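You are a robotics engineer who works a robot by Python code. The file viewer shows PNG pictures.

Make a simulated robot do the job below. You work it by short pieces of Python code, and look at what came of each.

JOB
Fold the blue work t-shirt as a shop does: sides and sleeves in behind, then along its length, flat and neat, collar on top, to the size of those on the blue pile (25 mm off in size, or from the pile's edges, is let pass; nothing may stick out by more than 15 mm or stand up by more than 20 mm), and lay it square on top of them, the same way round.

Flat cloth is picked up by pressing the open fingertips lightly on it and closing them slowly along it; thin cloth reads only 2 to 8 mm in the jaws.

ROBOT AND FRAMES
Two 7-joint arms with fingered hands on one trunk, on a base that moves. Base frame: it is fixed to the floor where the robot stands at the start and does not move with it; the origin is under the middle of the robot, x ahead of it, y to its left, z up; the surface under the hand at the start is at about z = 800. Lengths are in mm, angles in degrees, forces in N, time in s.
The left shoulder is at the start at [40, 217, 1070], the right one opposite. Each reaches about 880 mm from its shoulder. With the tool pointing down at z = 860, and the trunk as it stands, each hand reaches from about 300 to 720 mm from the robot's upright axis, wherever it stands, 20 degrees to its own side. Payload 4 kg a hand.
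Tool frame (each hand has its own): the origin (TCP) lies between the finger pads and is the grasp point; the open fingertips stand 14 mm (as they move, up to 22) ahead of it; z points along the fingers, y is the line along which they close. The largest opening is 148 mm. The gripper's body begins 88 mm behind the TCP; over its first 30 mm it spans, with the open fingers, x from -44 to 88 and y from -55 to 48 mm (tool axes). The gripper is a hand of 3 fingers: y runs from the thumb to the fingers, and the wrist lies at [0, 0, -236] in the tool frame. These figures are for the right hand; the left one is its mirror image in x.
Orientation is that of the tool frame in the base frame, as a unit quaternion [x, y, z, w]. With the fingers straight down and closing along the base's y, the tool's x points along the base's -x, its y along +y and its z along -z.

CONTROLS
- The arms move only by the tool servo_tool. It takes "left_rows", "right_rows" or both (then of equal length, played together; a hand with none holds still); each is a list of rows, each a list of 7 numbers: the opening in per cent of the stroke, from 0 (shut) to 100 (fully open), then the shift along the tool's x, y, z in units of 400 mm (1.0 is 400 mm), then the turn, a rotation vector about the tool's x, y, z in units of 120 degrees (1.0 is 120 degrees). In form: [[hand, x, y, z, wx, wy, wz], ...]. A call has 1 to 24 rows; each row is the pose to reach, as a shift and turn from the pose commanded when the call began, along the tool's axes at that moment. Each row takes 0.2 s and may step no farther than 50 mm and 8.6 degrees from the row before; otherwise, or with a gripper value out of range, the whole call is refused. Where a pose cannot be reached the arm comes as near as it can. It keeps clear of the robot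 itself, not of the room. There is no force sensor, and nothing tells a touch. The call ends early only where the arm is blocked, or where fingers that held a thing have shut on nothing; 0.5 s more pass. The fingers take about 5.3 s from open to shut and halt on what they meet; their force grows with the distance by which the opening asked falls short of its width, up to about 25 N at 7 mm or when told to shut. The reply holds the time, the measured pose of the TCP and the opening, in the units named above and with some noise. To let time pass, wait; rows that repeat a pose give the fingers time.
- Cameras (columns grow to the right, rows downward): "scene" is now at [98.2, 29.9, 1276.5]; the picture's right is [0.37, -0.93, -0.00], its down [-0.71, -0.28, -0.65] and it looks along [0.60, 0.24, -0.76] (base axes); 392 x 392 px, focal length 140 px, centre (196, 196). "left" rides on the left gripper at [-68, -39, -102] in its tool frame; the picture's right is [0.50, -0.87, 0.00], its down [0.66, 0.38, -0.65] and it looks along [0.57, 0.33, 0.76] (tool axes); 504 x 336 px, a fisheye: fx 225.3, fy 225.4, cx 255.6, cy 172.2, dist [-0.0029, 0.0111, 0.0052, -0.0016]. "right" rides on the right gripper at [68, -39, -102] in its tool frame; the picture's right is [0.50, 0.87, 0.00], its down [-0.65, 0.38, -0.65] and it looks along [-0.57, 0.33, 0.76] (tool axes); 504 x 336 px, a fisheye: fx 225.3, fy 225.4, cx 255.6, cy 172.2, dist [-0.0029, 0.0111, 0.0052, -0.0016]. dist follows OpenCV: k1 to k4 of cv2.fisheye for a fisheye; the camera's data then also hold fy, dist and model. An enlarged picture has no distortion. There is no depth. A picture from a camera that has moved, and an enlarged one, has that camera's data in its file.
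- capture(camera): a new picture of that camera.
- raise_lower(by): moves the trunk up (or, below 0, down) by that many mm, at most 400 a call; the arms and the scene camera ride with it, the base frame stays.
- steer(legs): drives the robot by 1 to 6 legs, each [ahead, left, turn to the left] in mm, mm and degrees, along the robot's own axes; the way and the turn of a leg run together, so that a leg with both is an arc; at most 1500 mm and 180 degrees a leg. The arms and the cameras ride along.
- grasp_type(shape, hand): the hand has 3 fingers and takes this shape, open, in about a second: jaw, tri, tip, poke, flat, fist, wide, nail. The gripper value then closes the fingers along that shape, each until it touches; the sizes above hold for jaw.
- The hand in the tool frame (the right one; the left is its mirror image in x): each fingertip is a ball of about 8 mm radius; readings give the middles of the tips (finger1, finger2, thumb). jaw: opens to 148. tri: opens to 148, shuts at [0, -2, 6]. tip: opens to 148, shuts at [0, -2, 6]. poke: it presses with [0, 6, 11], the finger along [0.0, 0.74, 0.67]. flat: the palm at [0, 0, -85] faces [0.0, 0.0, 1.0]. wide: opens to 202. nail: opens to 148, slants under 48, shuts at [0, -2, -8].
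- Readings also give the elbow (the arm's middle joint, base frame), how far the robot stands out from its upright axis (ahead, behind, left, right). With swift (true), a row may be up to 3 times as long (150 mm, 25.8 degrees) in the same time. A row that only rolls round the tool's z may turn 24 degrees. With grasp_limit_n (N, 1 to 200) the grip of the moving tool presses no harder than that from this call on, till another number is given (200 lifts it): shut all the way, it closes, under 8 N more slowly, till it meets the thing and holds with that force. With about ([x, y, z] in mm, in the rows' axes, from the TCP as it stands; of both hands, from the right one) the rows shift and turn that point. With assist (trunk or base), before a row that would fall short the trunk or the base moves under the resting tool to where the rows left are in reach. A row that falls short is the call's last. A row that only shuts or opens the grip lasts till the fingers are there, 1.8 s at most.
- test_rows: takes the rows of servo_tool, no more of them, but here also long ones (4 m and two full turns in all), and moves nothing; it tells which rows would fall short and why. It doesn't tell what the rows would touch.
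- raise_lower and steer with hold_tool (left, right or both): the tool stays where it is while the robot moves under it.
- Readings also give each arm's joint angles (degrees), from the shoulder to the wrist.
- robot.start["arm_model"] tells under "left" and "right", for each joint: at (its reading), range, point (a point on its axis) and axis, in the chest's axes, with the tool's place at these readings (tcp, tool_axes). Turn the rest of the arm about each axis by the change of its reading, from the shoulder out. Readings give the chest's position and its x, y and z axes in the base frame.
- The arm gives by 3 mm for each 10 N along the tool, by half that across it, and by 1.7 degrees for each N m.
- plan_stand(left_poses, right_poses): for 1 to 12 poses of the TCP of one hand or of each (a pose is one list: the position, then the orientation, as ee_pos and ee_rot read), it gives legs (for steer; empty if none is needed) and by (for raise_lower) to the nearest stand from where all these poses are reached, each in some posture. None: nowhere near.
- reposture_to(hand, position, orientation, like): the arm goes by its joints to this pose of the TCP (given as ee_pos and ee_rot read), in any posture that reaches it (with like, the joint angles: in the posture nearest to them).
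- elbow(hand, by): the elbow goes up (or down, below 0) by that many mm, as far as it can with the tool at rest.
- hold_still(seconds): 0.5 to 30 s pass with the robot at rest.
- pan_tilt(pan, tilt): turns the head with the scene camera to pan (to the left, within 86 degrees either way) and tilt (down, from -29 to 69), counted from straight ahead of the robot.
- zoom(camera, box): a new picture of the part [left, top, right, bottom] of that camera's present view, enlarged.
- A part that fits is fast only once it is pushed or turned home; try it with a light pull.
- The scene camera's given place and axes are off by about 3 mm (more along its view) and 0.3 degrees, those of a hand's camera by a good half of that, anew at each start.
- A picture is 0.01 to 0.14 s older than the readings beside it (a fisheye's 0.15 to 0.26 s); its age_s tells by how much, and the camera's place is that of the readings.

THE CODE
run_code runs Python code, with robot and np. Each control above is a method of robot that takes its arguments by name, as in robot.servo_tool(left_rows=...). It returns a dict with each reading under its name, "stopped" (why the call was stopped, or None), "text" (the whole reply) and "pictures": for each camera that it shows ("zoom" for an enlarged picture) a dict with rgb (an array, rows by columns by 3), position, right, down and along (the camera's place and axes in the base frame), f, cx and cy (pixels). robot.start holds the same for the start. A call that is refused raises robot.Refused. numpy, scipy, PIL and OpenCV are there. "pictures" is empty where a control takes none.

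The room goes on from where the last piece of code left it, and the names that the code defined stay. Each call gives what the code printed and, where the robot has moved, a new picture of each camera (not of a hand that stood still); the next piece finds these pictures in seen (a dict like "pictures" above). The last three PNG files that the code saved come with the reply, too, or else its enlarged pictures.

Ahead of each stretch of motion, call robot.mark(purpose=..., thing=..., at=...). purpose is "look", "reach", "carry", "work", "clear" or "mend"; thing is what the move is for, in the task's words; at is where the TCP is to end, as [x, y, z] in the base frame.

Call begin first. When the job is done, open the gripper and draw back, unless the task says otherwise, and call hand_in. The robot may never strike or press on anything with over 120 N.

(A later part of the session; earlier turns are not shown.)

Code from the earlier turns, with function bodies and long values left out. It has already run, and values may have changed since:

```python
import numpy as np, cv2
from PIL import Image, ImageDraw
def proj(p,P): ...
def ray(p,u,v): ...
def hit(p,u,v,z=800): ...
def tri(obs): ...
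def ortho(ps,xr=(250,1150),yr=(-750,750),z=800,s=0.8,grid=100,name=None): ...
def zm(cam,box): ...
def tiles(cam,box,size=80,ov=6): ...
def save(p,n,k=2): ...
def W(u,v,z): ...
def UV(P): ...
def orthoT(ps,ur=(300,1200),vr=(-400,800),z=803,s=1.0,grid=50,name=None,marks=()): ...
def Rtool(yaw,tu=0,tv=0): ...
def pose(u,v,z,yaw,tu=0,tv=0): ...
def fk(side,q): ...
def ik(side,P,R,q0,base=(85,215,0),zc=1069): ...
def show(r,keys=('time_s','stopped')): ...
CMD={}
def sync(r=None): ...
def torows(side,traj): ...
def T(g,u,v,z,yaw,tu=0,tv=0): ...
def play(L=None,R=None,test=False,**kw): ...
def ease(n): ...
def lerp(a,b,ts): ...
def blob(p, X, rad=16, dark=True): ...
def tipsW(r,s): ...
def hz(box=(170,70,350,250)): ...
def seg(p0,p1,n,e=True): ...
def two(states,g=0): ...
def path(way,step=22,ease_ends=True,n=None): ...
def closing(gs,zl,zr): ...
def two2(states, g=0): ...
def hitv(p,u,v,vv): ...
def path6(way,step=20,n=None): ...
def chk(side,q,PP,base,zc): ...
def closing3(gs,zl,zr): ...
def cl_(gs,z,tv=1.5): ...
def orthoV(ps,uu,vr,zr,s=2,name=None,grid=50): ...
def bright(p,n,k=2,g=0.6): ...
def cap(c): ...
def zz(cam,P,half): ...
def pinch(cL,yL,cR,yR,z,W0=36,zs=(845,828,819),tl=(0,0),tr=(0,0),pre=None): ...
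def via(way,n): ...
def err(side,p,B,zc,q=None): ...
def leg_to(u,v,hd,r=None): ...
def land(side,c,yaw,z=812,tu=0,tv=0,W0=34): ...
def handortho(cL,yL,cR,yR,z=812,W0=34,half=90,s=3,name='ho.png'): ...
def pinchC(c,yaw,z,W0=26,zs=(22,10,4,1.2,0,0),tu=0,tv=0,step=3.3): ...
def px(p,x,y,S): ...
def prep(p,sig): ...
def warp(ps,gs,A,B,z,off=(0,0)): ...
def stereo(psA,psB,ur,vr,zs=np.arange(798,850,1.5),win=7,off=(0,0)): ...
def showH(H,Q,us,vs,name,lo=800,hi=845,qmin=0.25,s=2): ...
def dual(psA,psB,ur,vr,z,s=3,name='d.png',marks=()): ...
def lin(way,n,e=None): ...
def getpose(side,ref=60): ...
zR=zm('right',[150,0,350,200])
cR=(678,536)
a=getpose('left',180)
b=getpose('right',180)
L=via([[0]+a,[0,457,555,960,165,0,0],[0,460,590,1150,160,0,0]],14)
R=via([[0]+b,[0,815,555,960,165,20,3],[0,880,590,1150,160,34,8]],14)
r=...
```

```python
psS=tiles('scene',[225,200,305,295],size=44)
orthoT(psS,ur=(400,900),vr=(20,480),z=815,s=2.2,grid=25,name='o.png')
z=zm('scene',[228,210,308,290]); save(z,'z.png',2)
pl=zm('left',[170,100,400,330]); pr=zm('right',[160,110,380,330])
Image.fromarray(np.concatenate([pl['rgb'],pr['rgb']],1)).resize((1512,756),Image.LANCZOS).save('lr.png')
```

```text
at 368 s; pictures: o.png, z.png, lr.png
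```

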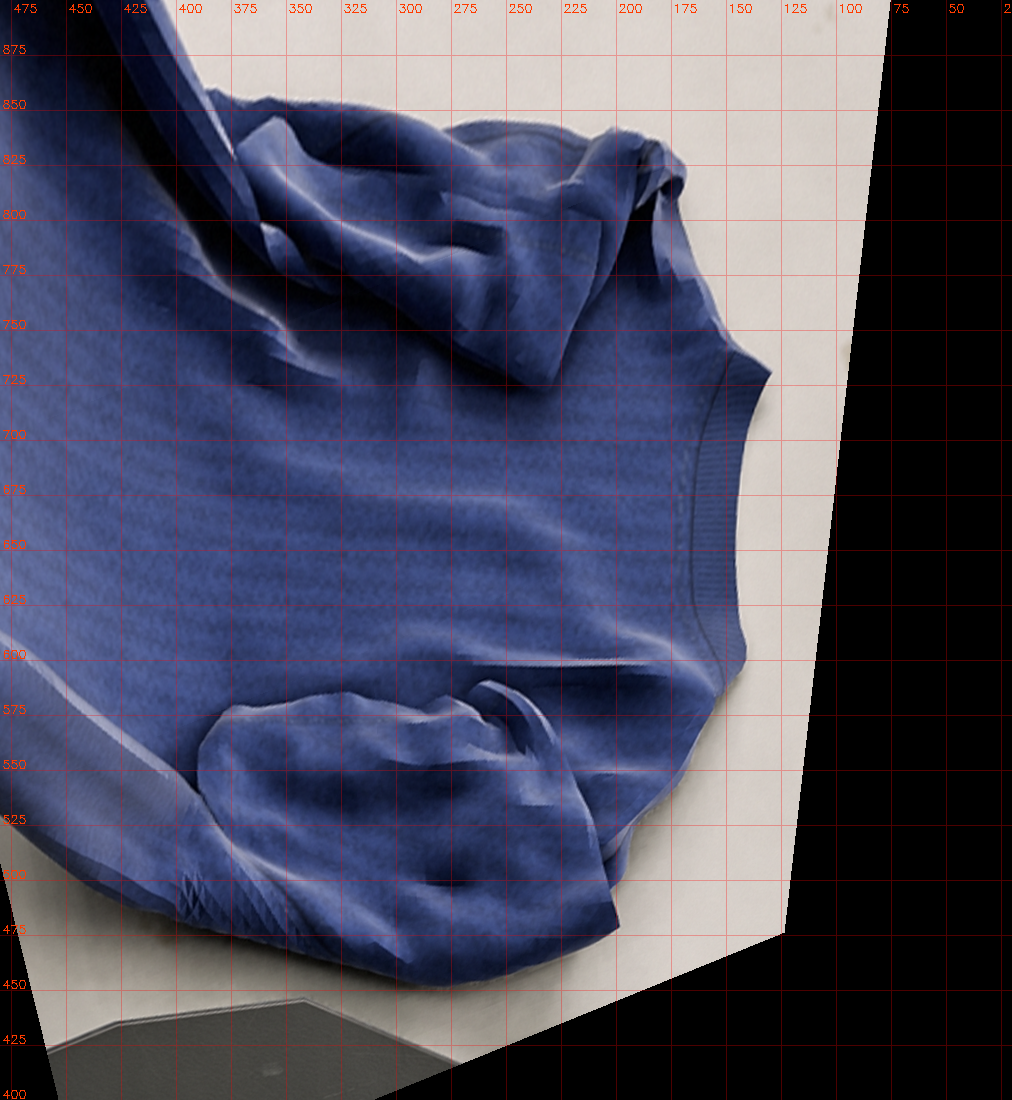

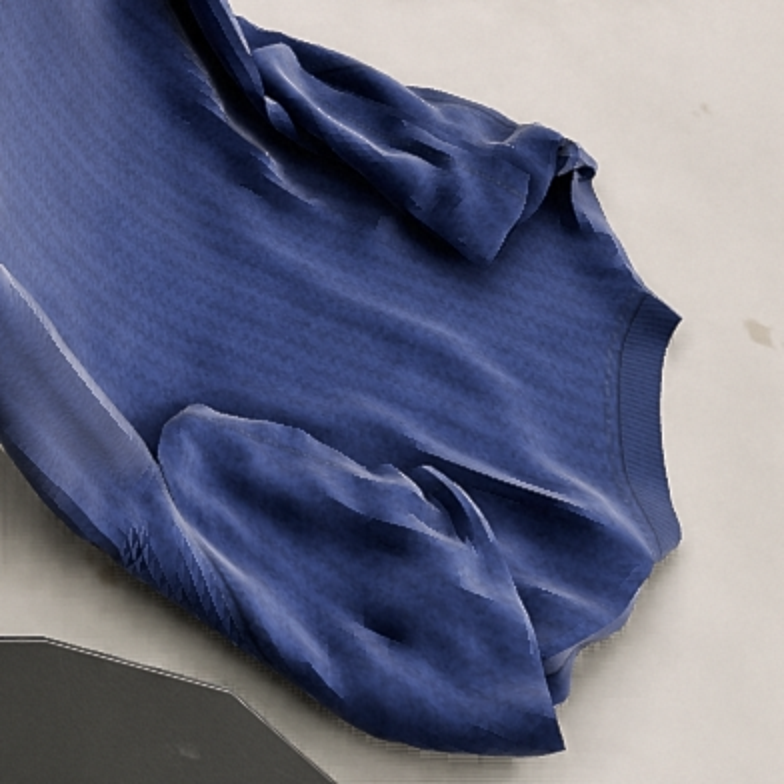

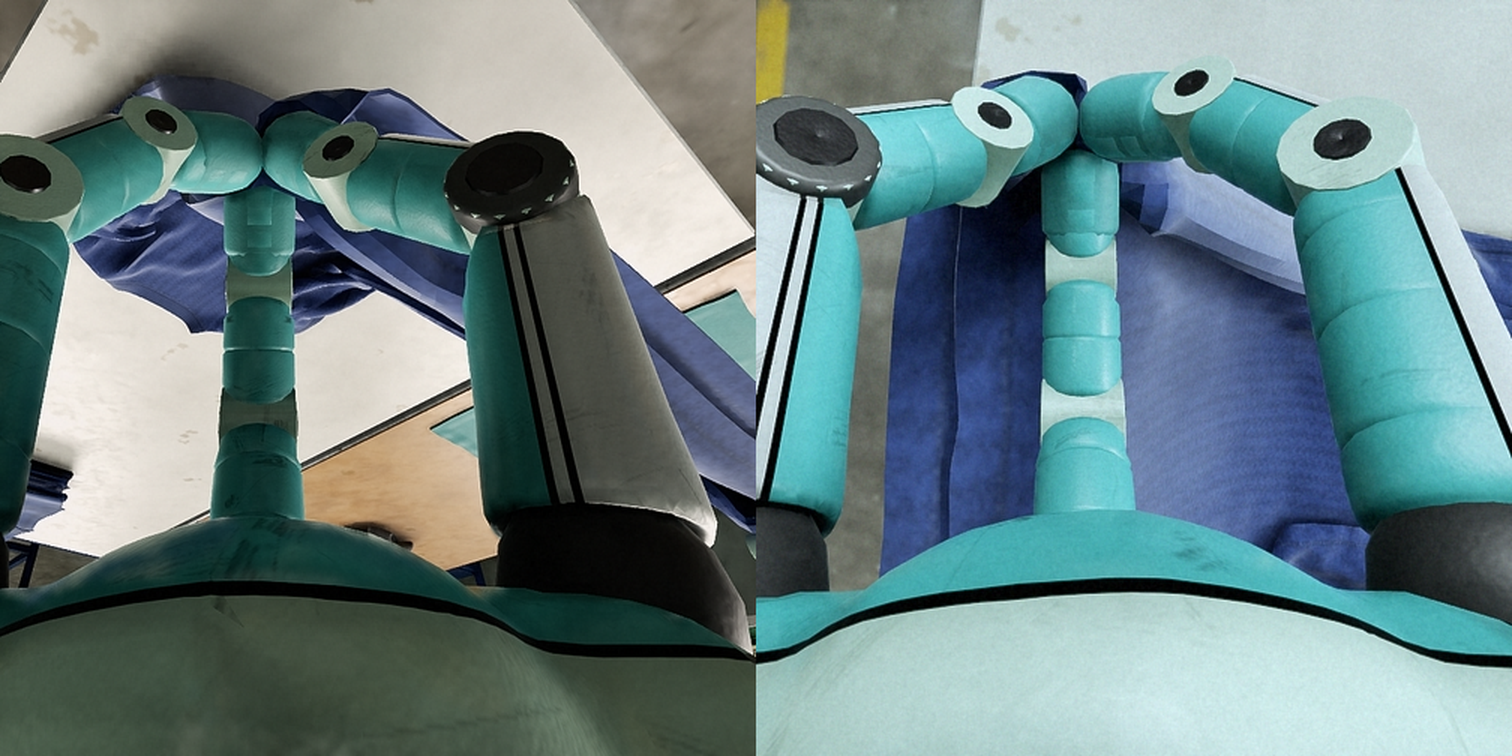

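```python
robot.mark(purpose="work", thing="blue work t-shirt: lay the hem half down and fold its sides in", at=[float(x) for x in W(590,790,830)])
r=robot.raise_lower(by=-215,hold_tool="both"); show(r); sync()
r=robot.steer(legs=[leg_to(86,650,17)],hold_tool="both"); show(r); sync()
a=getpose('left',180); b=getpose('right',180); print(np.round(a,1),np.round(b,1))
```

```text
t 371.4 stopped None base [ 86.4 472.6] 17.5 chest z 1148.3
left uvz [ 459.8  590.5 1151. ] w 18.7 tips [[-6.7, 2.7, 1.3], [8.4, 4.1, 0.1], [0.0, -9.6, 1.8]] q [117.3, 8.4, -79.8, 93.8, -106.5, 126.2, 93.9]
right uvz [ 881.1  590.1 1152. ] w 18.7 tips [[9.6, 2.7, 2.2], [-7.7, 4.5, 0.5], [-0.2, -9.7, 3.5]] q [111.5, 6.8, -105.2, 27.5, -112.2, 86.9, -49.7]
t 375.5 stopped None base [ 87.4 644.4] 12.4 chest z 1148.4
left uvz [ 459.7  585.1 1149.3] w 18.7 tips [[-6.7, 2.7, 1.3], [8.4, 4.1, 0.1], [0.0, -9.6, 1.8]] q [119.4, -12.4, -77.7, 79.2, -106.6, 124.5, 106.7]
right uvz [ 879.8  584.  1150.1] w 18.7 tips [[9.6, 2.7, 2.2], [-7.7, 4.5, 0.5], [-0.2, -9.7, 3.5]] q [115.4, 28.3, -104.9, 54.7, -112.5, 83.7, -48.1]
[ 459.7  585.1 1149.3  160.     0.2    0.3] [ 879.8  584.  1150.1  160.    34.     8.1]
at 376 s; pictures: scene, right, left
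```

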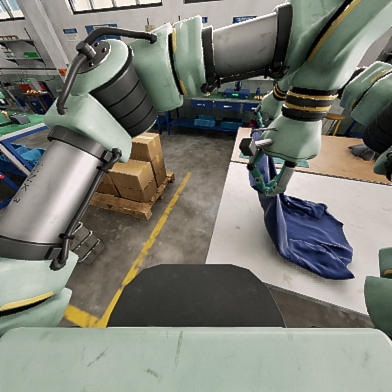

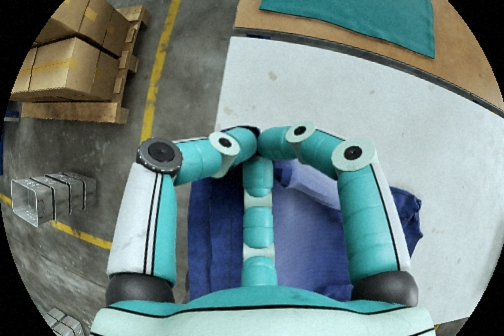

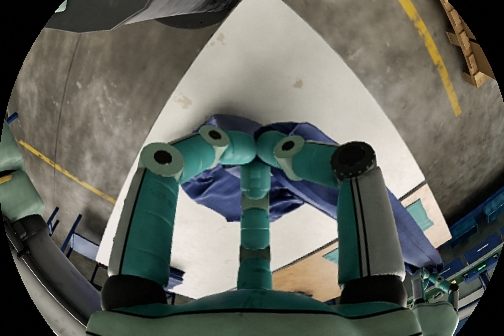

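```python
L=via([[0]+a,[0,458,690,1020,162,0,0],[0,465,762,915,165,0,2],[0,520,782,893,170,0,3],[0,580,790,850,172,0,4]],22)
R=via([[0]+b,[0,875,690,1020,162,33,12],[0,862,762,915,165,33,16],[0,808,782,893,170,24,18],[0,748,790,850,175,14,20]],22)
r=play(L,R,test=True)
if 'every row' in r['text']:
    r=play(L,R)
    p=cap('scene'); save(p,'s.png',2)
    pl=cap('left'); pr=cap('right')
    Image.fromarray(np.concatenate([pl['rgb'],pr['rgb']],0)).resize((1008,1344),Image.LANCZOS).save('lr.png')
```

```text
every row is in reach
left fingertips at the last pose, as now bent (base frame): [[635.0, 739.0, 849.0], [649.0, 734.0, 849.0], [645.0, 750.0, 849.0]]
right fingertips at the last pose, as now bent (base frame): [[819.0, 723.0, 849.0], [802.0, 726.0, 846.0], [813.0, 737.0, 851.0]]
t 381.9 stopped None base [ 87.4 644.2] 12.4 chest z 1148.4
left uvz [579.8 790.1 849.6] w 18.7 tips [[-7.1, 3.4, 0.7], [8.4, 4.1, 0.1], [0.0, -9.6, 1.8]] q [87.9, 8.1, -98.3, 82.8, -125.2, 101.7, 108.9]
right uvz [748.4 791.3 849.1] w 18.5 tips [[7.9, 2.8, 2.2], [-7.7, 4.5, 0.5], [-0.2, -9.7, 3.5]] q [86.7, 17.4, -100.2, 66.8, -112.4, 64.2, -30.9]
TEXT ["left joints allow a turn about the tool's z of: [280.0, -80.0]", "right joints allow a turn about the tool's z of: [230.0, -140.0]"]
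at 382 s; pictures: scene, right, left, s.png, lr.png
```

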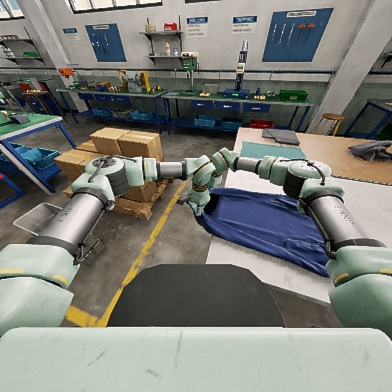

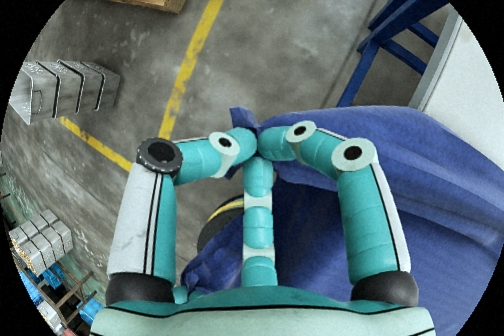

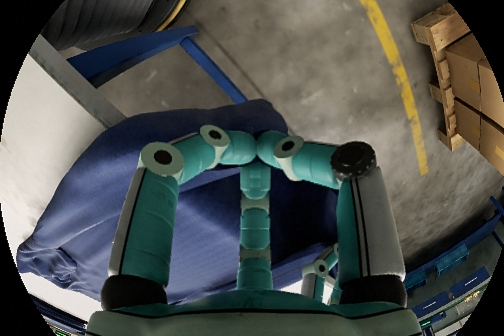

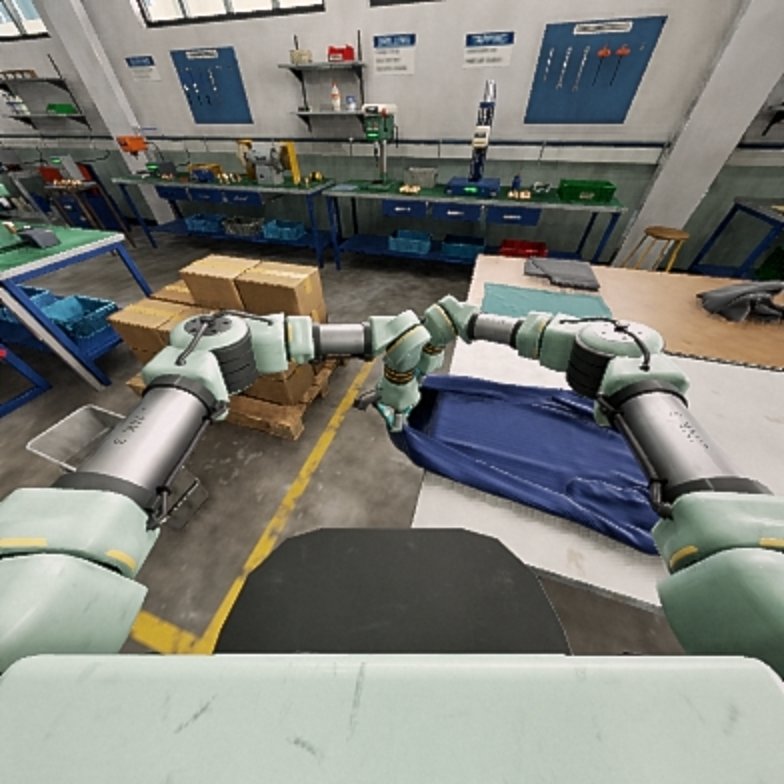

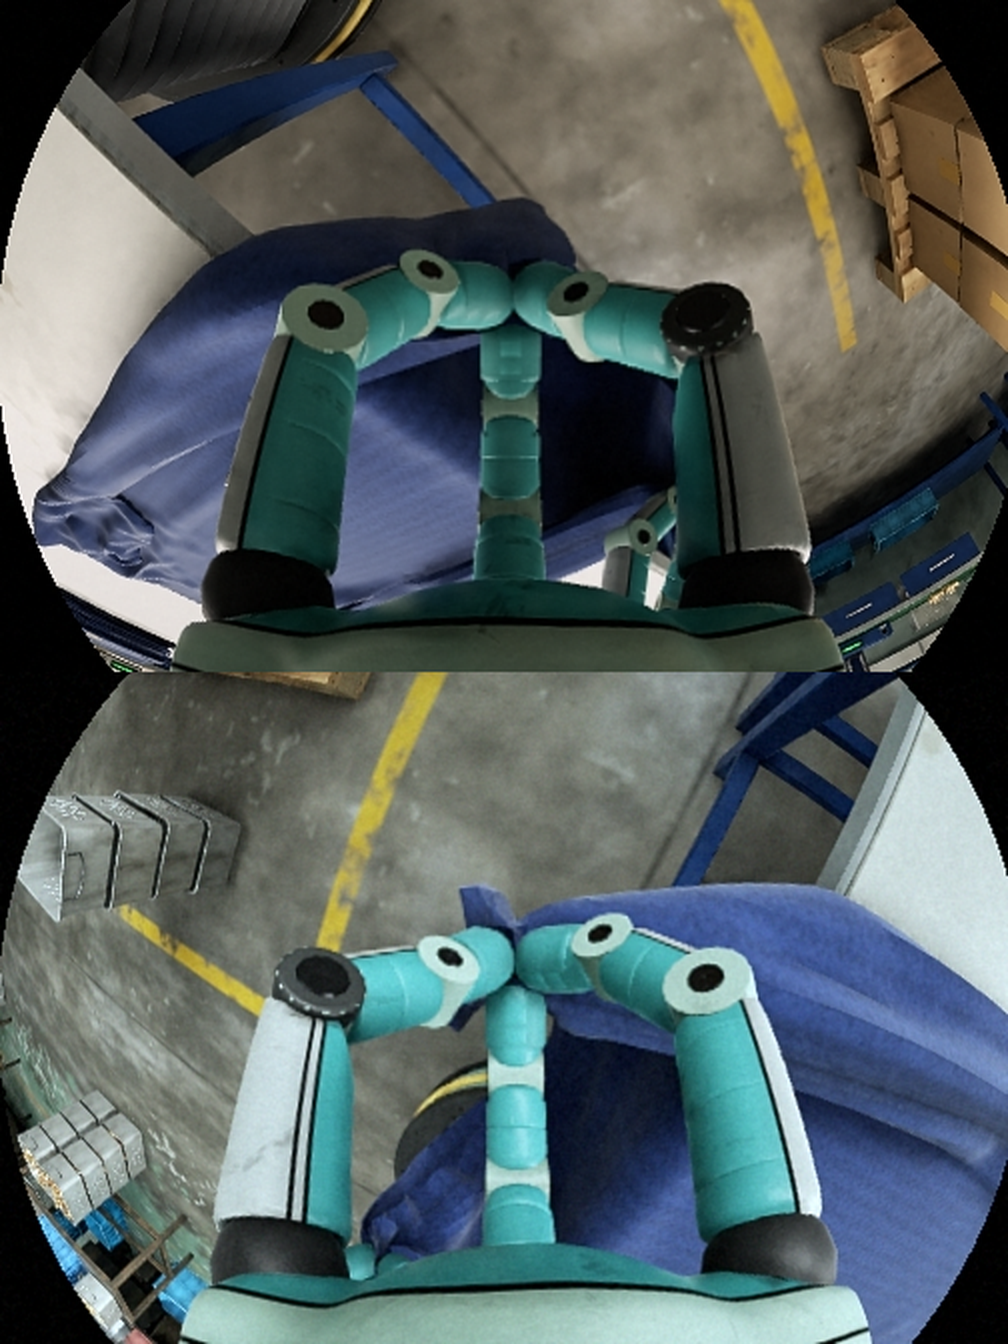

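```python
psS=tiles('scene',[185,175,335,285],size=50)
orthoT(psS,ur=(380,920),vr=(100,820),z=812,s=1.6,name='o.png')
```

```text
at 382 s; pictures: o.png
```

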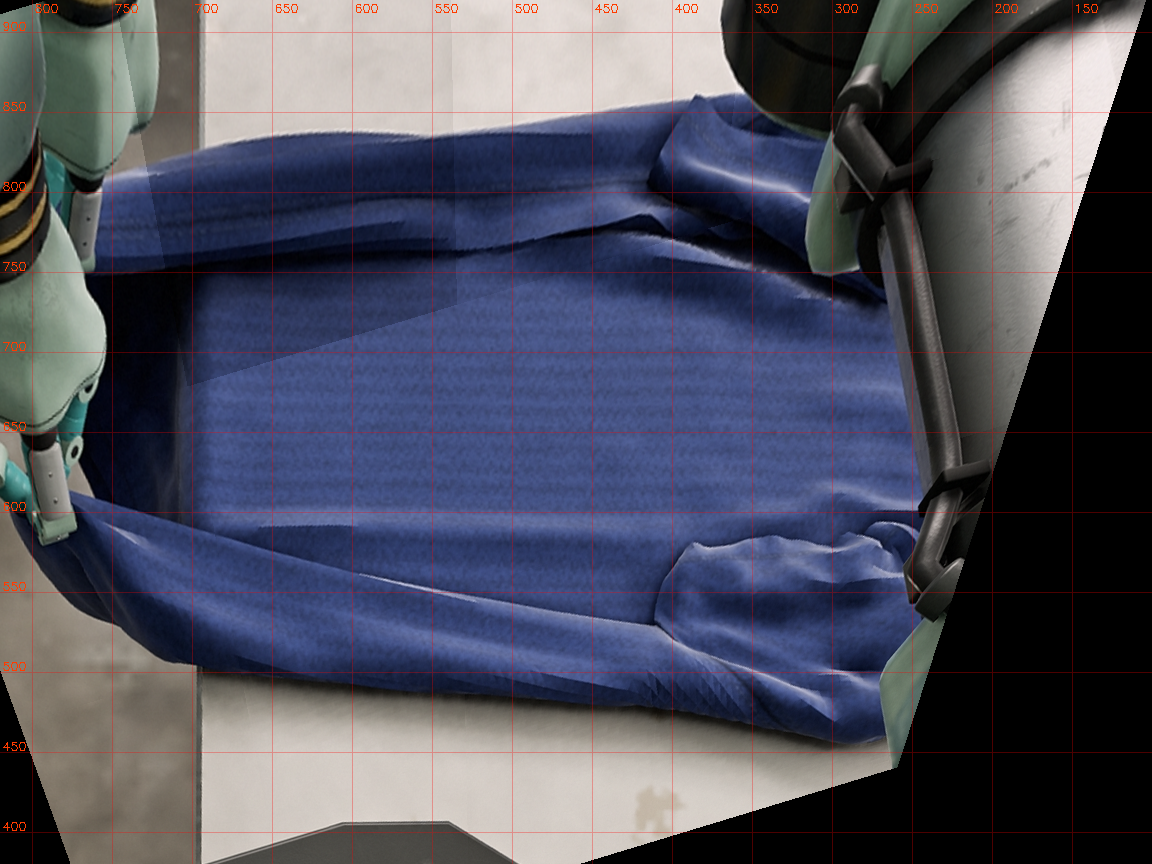

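```python
a=getpose('left',180); b=getpose('right',180)
L=via([[0]+a,[0,555,790,855,172,0,4],[0,528,789,858,172,0,4]],7)
R=via([[0]+b,[0,715,789,846,175,9,20],[0,692,787,815,175,6,20]],7)
R+=[T(g,692,787,812,175,6,20) for g in (8,14,20,24,26)]
R+=via([[26,692,787,812,175,6,20],[26,712,790,865,175,9,20],[30,790,720,935,165,18,14]],7)
L+=[L[-1]]*8+via([[0,528,789,858,172,0,4],[0,585,789,858,172,0,4]],4)
r=play(L,R,test=True)
if 'every row' in r['text']:
    r=play(L,R)
    L=via([[0,585,789,858,172,0,4],[0,615,788,845,172,0,4],[0,634,787,814,172,0,4]],6)
    L+=[T(g,634,787,812,172,0,4) for g in (8,14,20,24,26)]
    L+=via([[26,634,787,812,172,0,4],[26,625,792,865,172,0,4],[26,520,860,960,150,0,0]],9)
    R=via([[30,790,720,935,165,18,14],[50,740,520,1010,90,8,4]],20)
    r=play(L,R,test=True)
```

```text
every row is in reach
left fingertips at the last pose, as now bent (base frame): [[639.0, 738.0, 857.0], [654.0, 733.0, 857.0], [649.0, 749.0, 857.0]]
right fingertips at the last pose, as now bent (base frame): [[853.0, 649.0, 934.0], [838.0, 654.0, 931.0], [851.0, 664.0, 935.0]]
t 388.0 stopped None base [ 87.4 644.2] 12.4 chest z 1148.4
left uvz [584.9 789.1 858.2] w 18.7 tips [[-7.1, 3.4, 0.7], [8.4, 4.1, 0.1], [0.0, -9.6, 1.8]] q [88.9, 7.4, -98.2, 81.4, -124.3, 102.3, 107.6]
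right uvz [790.1 721.  934.4] w 42.9 tips [[26.0, 14.2, 6.4], [-25.7, 15.2, 5.9], [0.4, -30.0, 5.5]] q [96.6, 22.8, -102.2, 67.5, -111.4, 74.1, -30.1]
TEXT ["left joints allow a turn about the tool's z of: [280.0, -80.0]", "right joints allow a turn about the tool's z of: [220.0, -140.0]"]
every row is in reach
left fingertips at the last pose, as now bent (base frame): [[580.0, 817.0, 959.0], [592.0, 807.0, 959.0], [594.0, 823.0, 958.0]]
right fingertips at the last pose, as now bent (base frame): [[764.0, 435.0, 1000.0], [769.0, 486.0, 1004.0], [811.0, 456.0, 1008.0]]
at 388 s; pictures: scene, right, left
```

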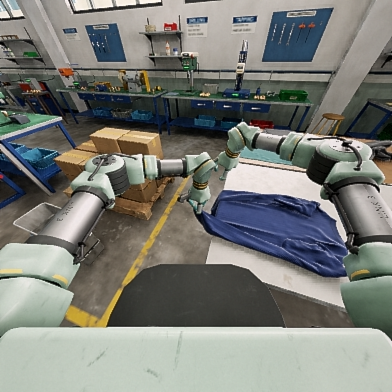

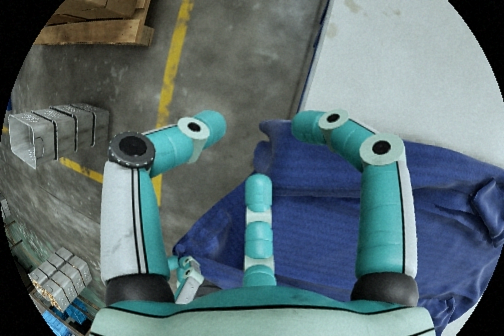

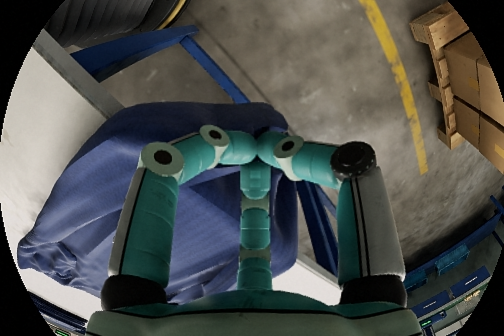

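```python
r=play(L,R)
psS=tiles('scene',[185,175,360,290],size=50)
orthoT(psS,ur=(380,920),vr=(80,800),z=812,s=1.6,name='o.png')
```

```text
t 392.5 stopped None base [ 87.4 644.2] 12.4 chest z 1148.6
left uvz [519.1 860.  960.7] w 37.7 tips [[-23.3, 14.4, 5.5], [24.5, 13.7, 5.8], [0.1, -27.9, 6.4]] q [99.4, 25.1, -94.0, 101.8, -115.9, 106.9, 85.5]
right uvz [ 739.9  520.9 1009.4] w 72.5 tips [[37.2, 22.2, 5.7], [-39.2, 22.1, 5.8], [0.0, -45.2, 5.4]] q [108.7, 44.7, -103.8, 82.1, -111.9, 100.0, 22.4]
TEXT ["left joints allow a turn about the tool's z of: [260.0, -120.0]", "right joints allow a turn about the tool's z of: [170.0, -190.0]"]
at 392 s; pictures: scene, right, left, o.png
```

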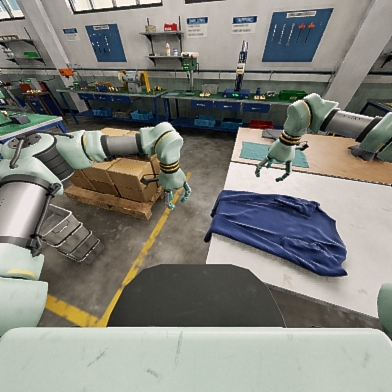

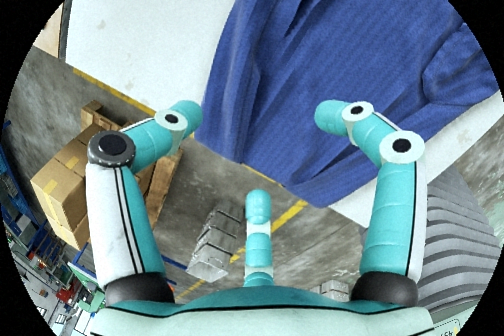

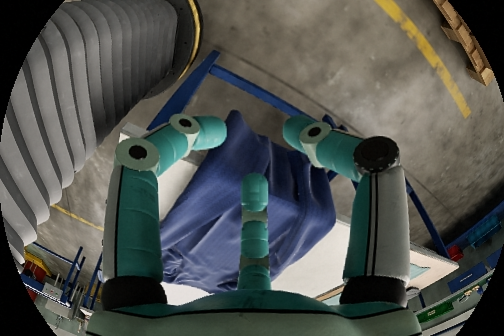

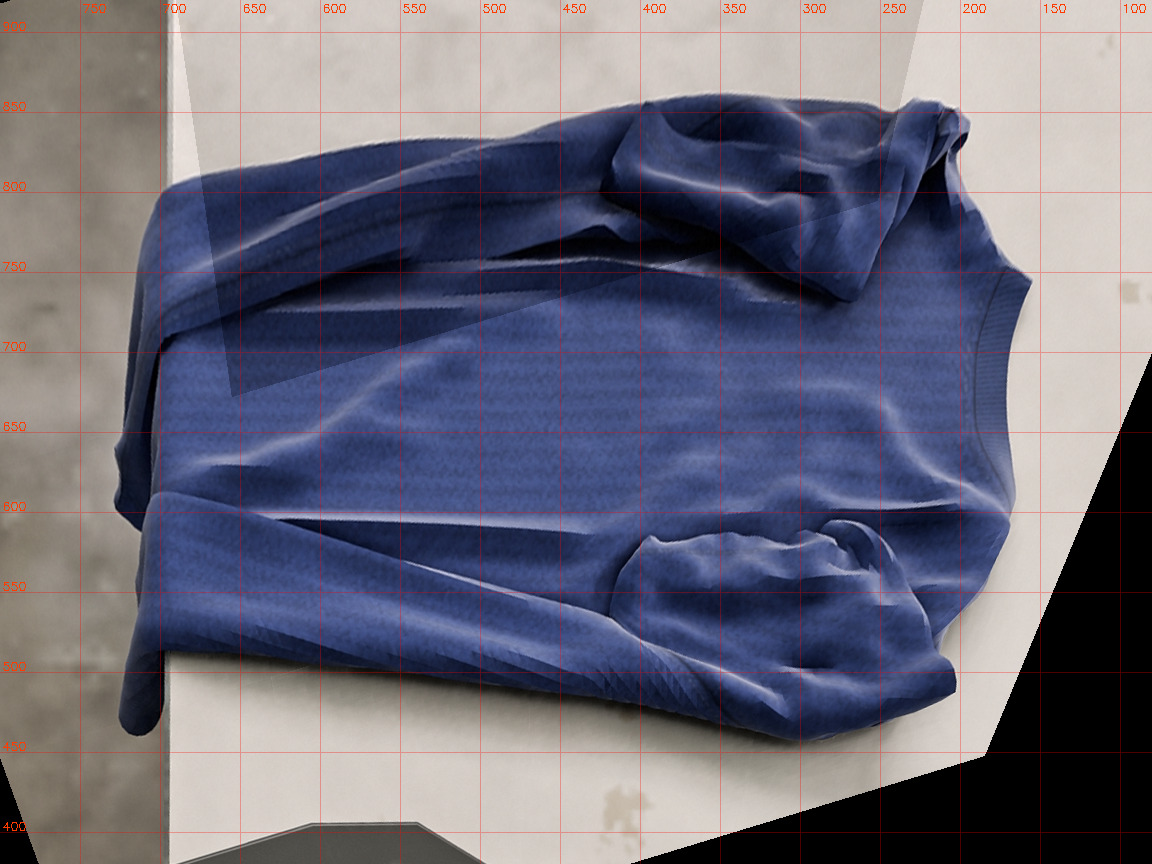

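```python
robot.mark(purpose="reach", thing="yoke of the blue work t-shirt", at=[float(x) for x in W(672,165,815)])
r=robot.steer(legs=[leg_to(94,185,-7)]); show(r); sync()
a=getpose('left',120); b=getpose('right',60); print(np.round(a,1),np.round(b,1))
psS=tiles('scene',[140,165,225,255],size=46)
orthoT(psS,ur=(420,900),vr=(100,480),z=812,s=2.2,grid=25,name='o.png')
```

```text
t 395.5 stopped None base [ 89.4 188.9] -11.0 chest z 1148.6
left uvz [578.6 219.4 959.1] w 37.7 tips [[-23.3, 14.4, 5.5], [24.5, 13.7, 5.8], [0.1, -27.9, 6.4]] q [99.2, 25.2, -94.0, 101.9, -116.0, 106.8, 85.6]
right uvz [ 648.3 -178.3 1010.3] w 72.5 tips [[37.2, 22.2, 5.7], [-39.2, 22.1, 5.8], [0.0, -45.2, 5.4]] q [108.7, 44.6, -103.8, 82.2, -111.9, 100.0, 22.5]
[578.6 219.4 959.1 127.   -0.1  -0.2] [ 648.3 -178.3 1010.3   66.8    9.     0.4]
at 395 s; pictures: scene, right, left, o.png
```

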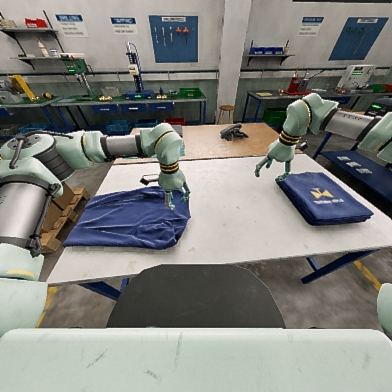

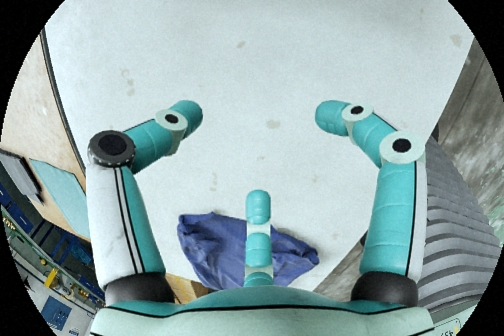

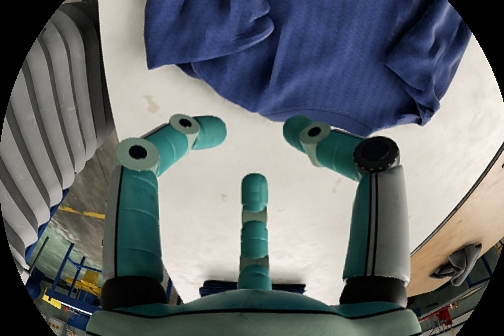

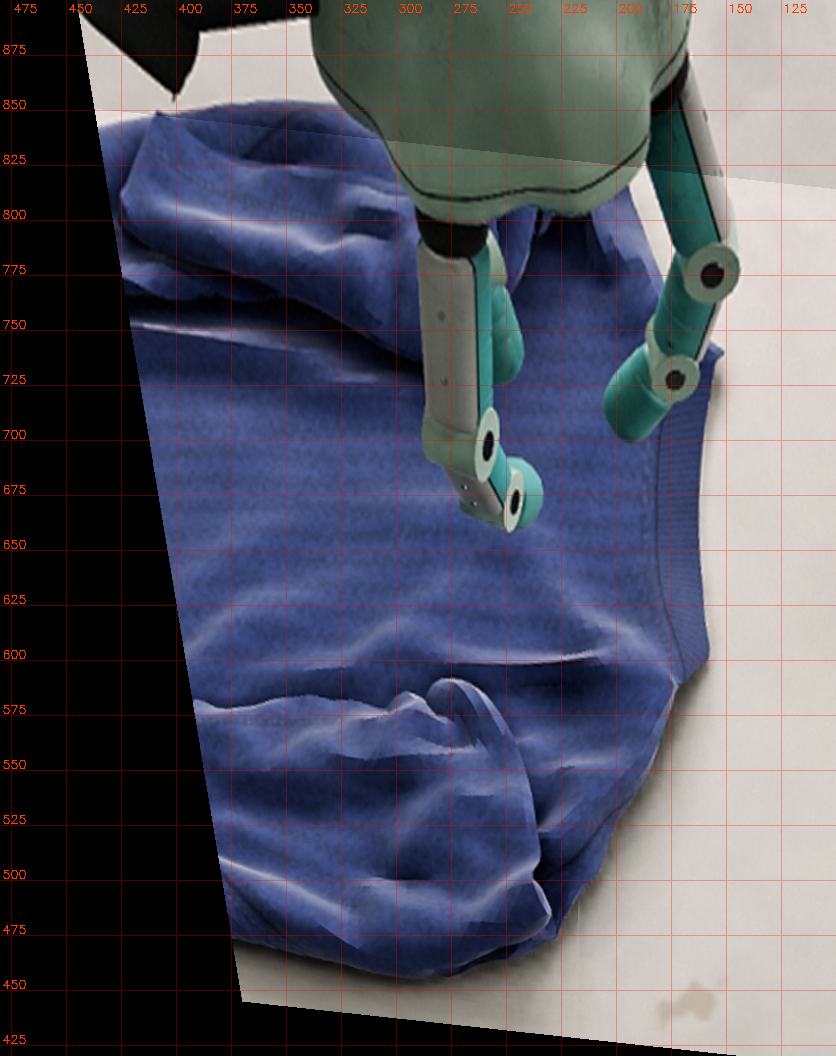

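```python
z=zm('left',[360,30,480,150]); save(z,'z.png',2)
z1=zm('left',[135,0,295,130]); save(z1,'z2.png',2)
psL=[cap('left'),z,z1,zm('left',[250,0,410,150])]
orthoT(psL,ur=(420,900),vr=(120,380),z=812,s=2.2,grid=25,name='o.png')
```

```text
at 395 s; pictures: z.png, z2.png, o.png
```

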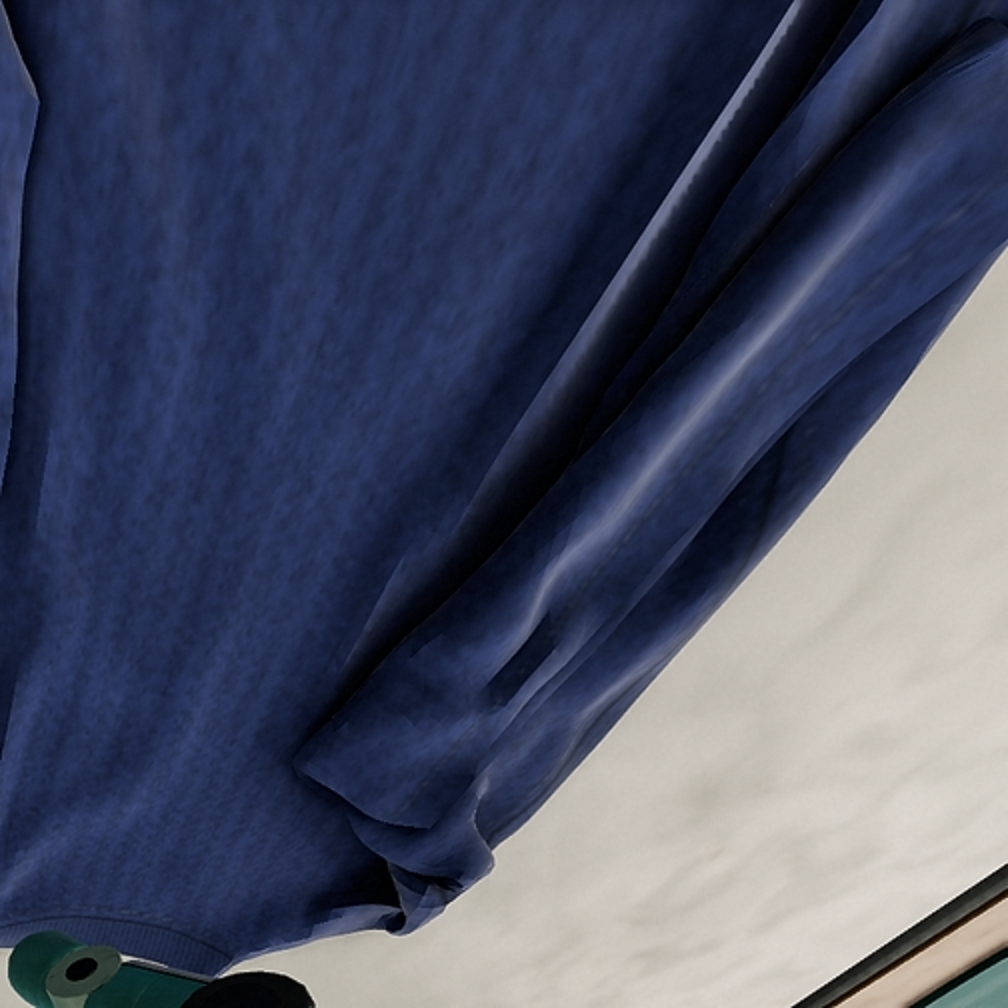

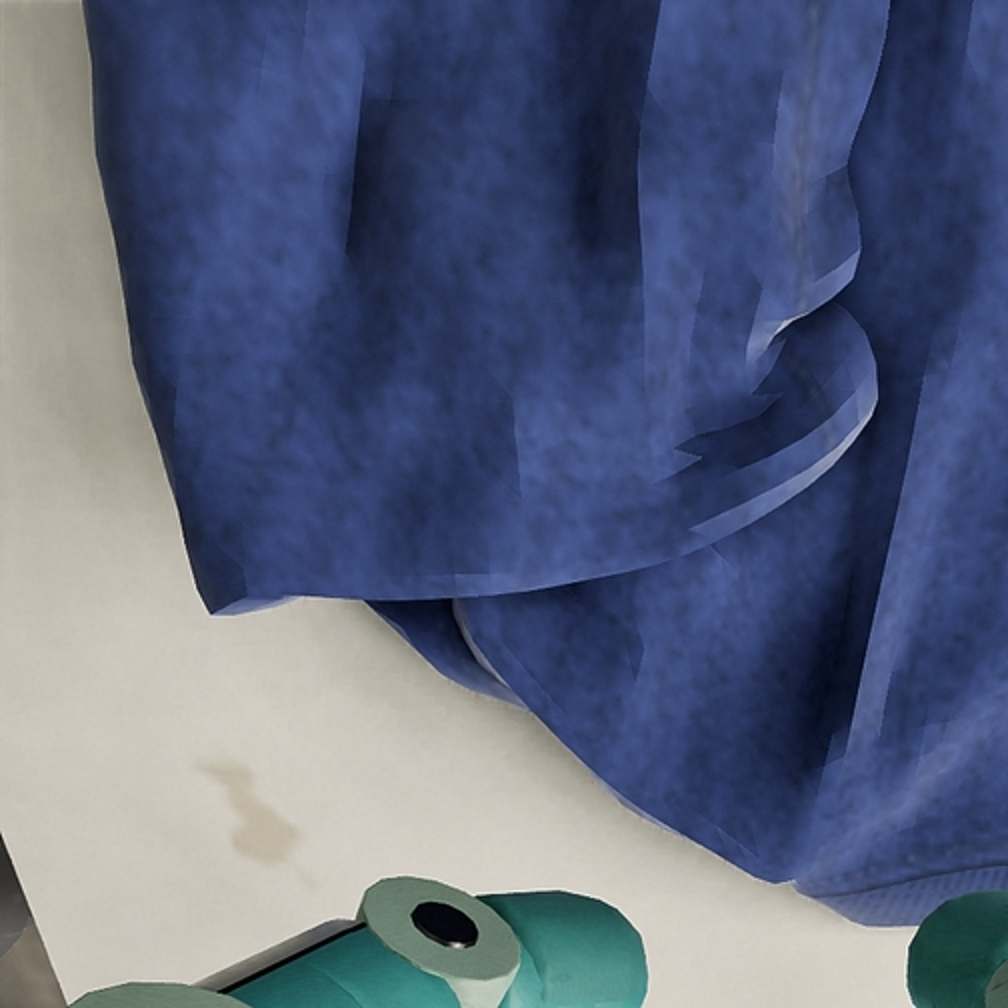

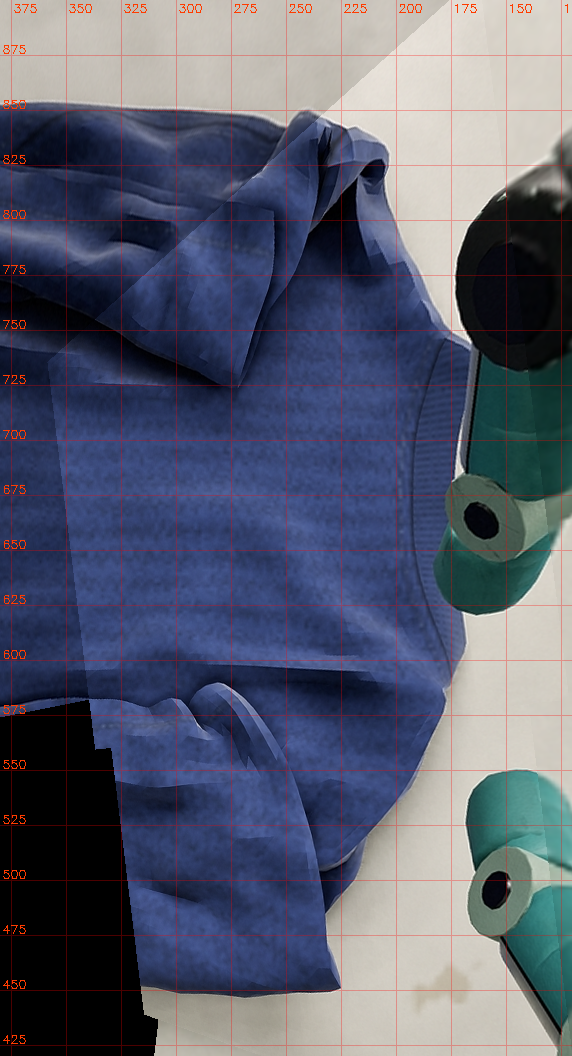

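```python
g=75; c=(667,171)
R=via([[50]+b,[65,660,40,930,25,3,-1],[g,c[0],c[1],850,0,0,-2]],16)+[T(g,c[0],c[1],h,0,0,-2) for h in (832,822,817,814.6,814.4)]
L=via([[26]+a,[24,680,350,985,118,0,0],[22,735,380,960,110,4,0]],10); L+=[L[-1]]*(len(R)-len(L))
r=play(L,R,test=True)
if 'every row' in r['text']:
    r=play(L,R); print(tipsW(r,'right'))
    robot.mark(purpose="work", thing="slide the blue work t-shirt fully onto the table", at=[float(x) for x in W(632,-60,815)])
    R=[T(g,c[0]-34*s,c[1]-30*s,814.4,0,0,-2) for s in ease(7)]
    r=play(None,R)
    z=zm('right',[150,0,480,330]); save(z,'z.png',2)
```

```text
every row is in reach
left fingertips at the last pose, as now bent (base frame): [[744.0, 336.0, 953.0], [757.0, 291.0, 954.0], [790.0, 325.0, 957.0]]
right fingertips at the last pose, as now bent (base frame): [[642.0, 139.0, 808.0], [719.0, 133.0, 808.0], [674.0, 69.0, 810.0]]
t 401.0 stopped None base [ 89.3 188.8] -11.0 chest z 1148.7
left uvz [734.4 379.6 960.8] w 31.7 tips [[-20.6, 12.0, 6.1], [21.0, 11.2, 6.0], [-0.2, -24.3, 5.6]] q [101.7, 33.9, -103.0, 71.5, -113.0, 101.3, 31.4]
right uvz [667.  171.1 816.7] w 111.5 tips [[55.1, 32.3, 5.8], [-54.7, 31.5, 5.2], [0.7, -64.0, 5.7]] q [83.0, -2.7, -96.8, 56.0, -123.7, 98.3, 113.1]
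TEXT ["left joints allow a turn about the tool's z of: [200.0, -160.0]", "right joints allow a turn about the tool's z of: [70.0, -280.0]"]
[[611.9 203.1 809.7]
 [721.7 202.6 810.7]
 [666.5 107.  813. ]]
t 402.8 stopped None base [ 89.3 188.8] -11.0 chest z 1148.7
left uvz [734.2 379.2 960.6] w 31.7 tips [[-20.6, 12.0, 6.1], [21.0, 11.2, 6.0], [-0.2, -24.3, 5.6]] q [101.7, 33.9, -103.0, 71.6, -113.0, 101.3, 31.6]
right uvz [633.  141.9 816.3] w 111.0 tips [[55.1, 32.3, 5.8], [-54.7, 31.5, 5.2], [0.7, -64.0, 5.7]] q [83.1, 6.0, -96.8, 73.0, -125.9, 98.4, 121.5]
TEXT ["right joints allow a turn about the tool's z of: [70.0, -300.0]"]
at 403 s; pictures: scene, right, left, z.png
```

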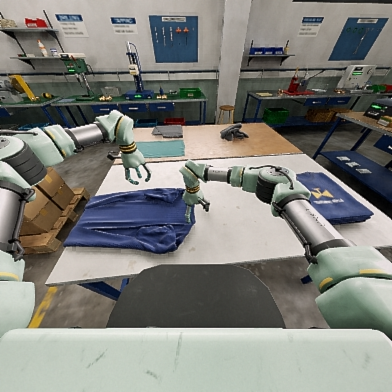

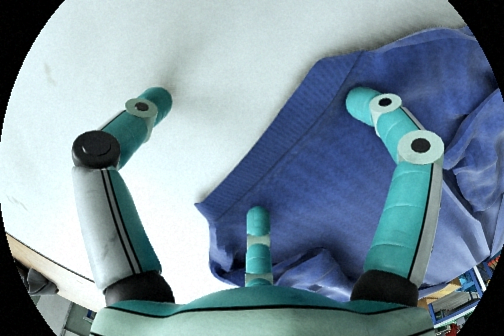

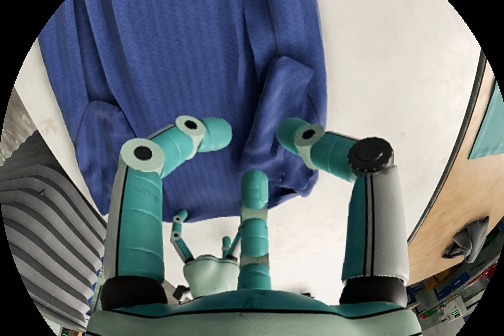

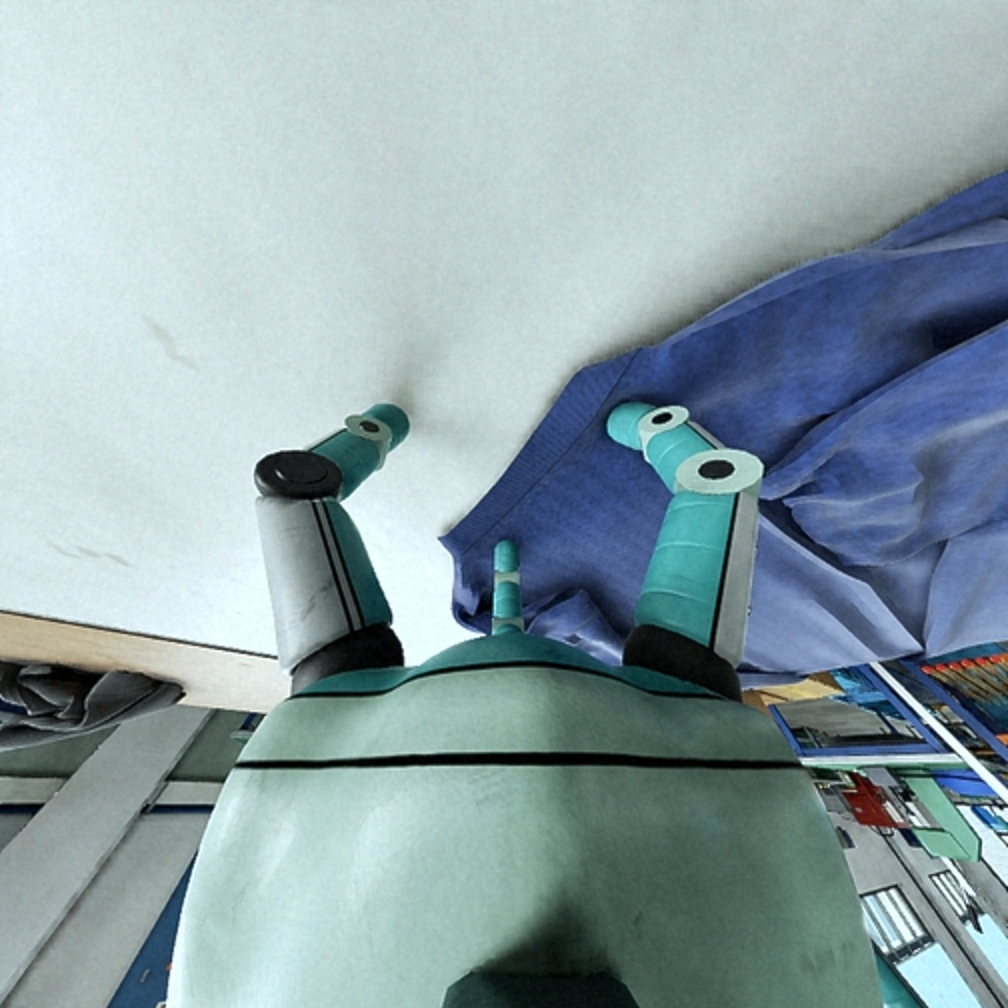

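```python
r=robot.steer(legs=[leg_to(90,-28,-6.3)]); show(r)
# keep the pressing height as commanded
Pz=CMD['right'][0][2]; sync(); CMD['right'][0][2]=Pz
p=cap('scene'); save(p,'s.png',2)
psS=tiles('scene',[45,170,215,260],size=50)
orthoT(psS,ur=(380,900),vr=(-120,700),z=812,s=1.45,name='o.png')
```

```text
t 406.7 stopped None base [ 93.3 -32.4] -10.5 chest z 1148.7
left uvz [733.7 159.  960.5] w 31.7 tips [[-20.6, 12.0, 6.1], [21.0, 11.2, 6.0], [-0.2, -24.3, 5.6]] q [101.7, 33.9, -103.0, 71.6, -113.0, 101.2, 31.5]
right uvz [633.5 -79.6 816.3] w 110.2 tips [[55.1, 32.3, 5.8], [-55.4, 31.3, 5.8], [0.7, -64.0, 5.7]] q [83.2, 6.0, -96.9, 72.9, -126.0, 98.5, 121.4]
at 407 s; pictures: scene, right, left, s.png, o.png
```

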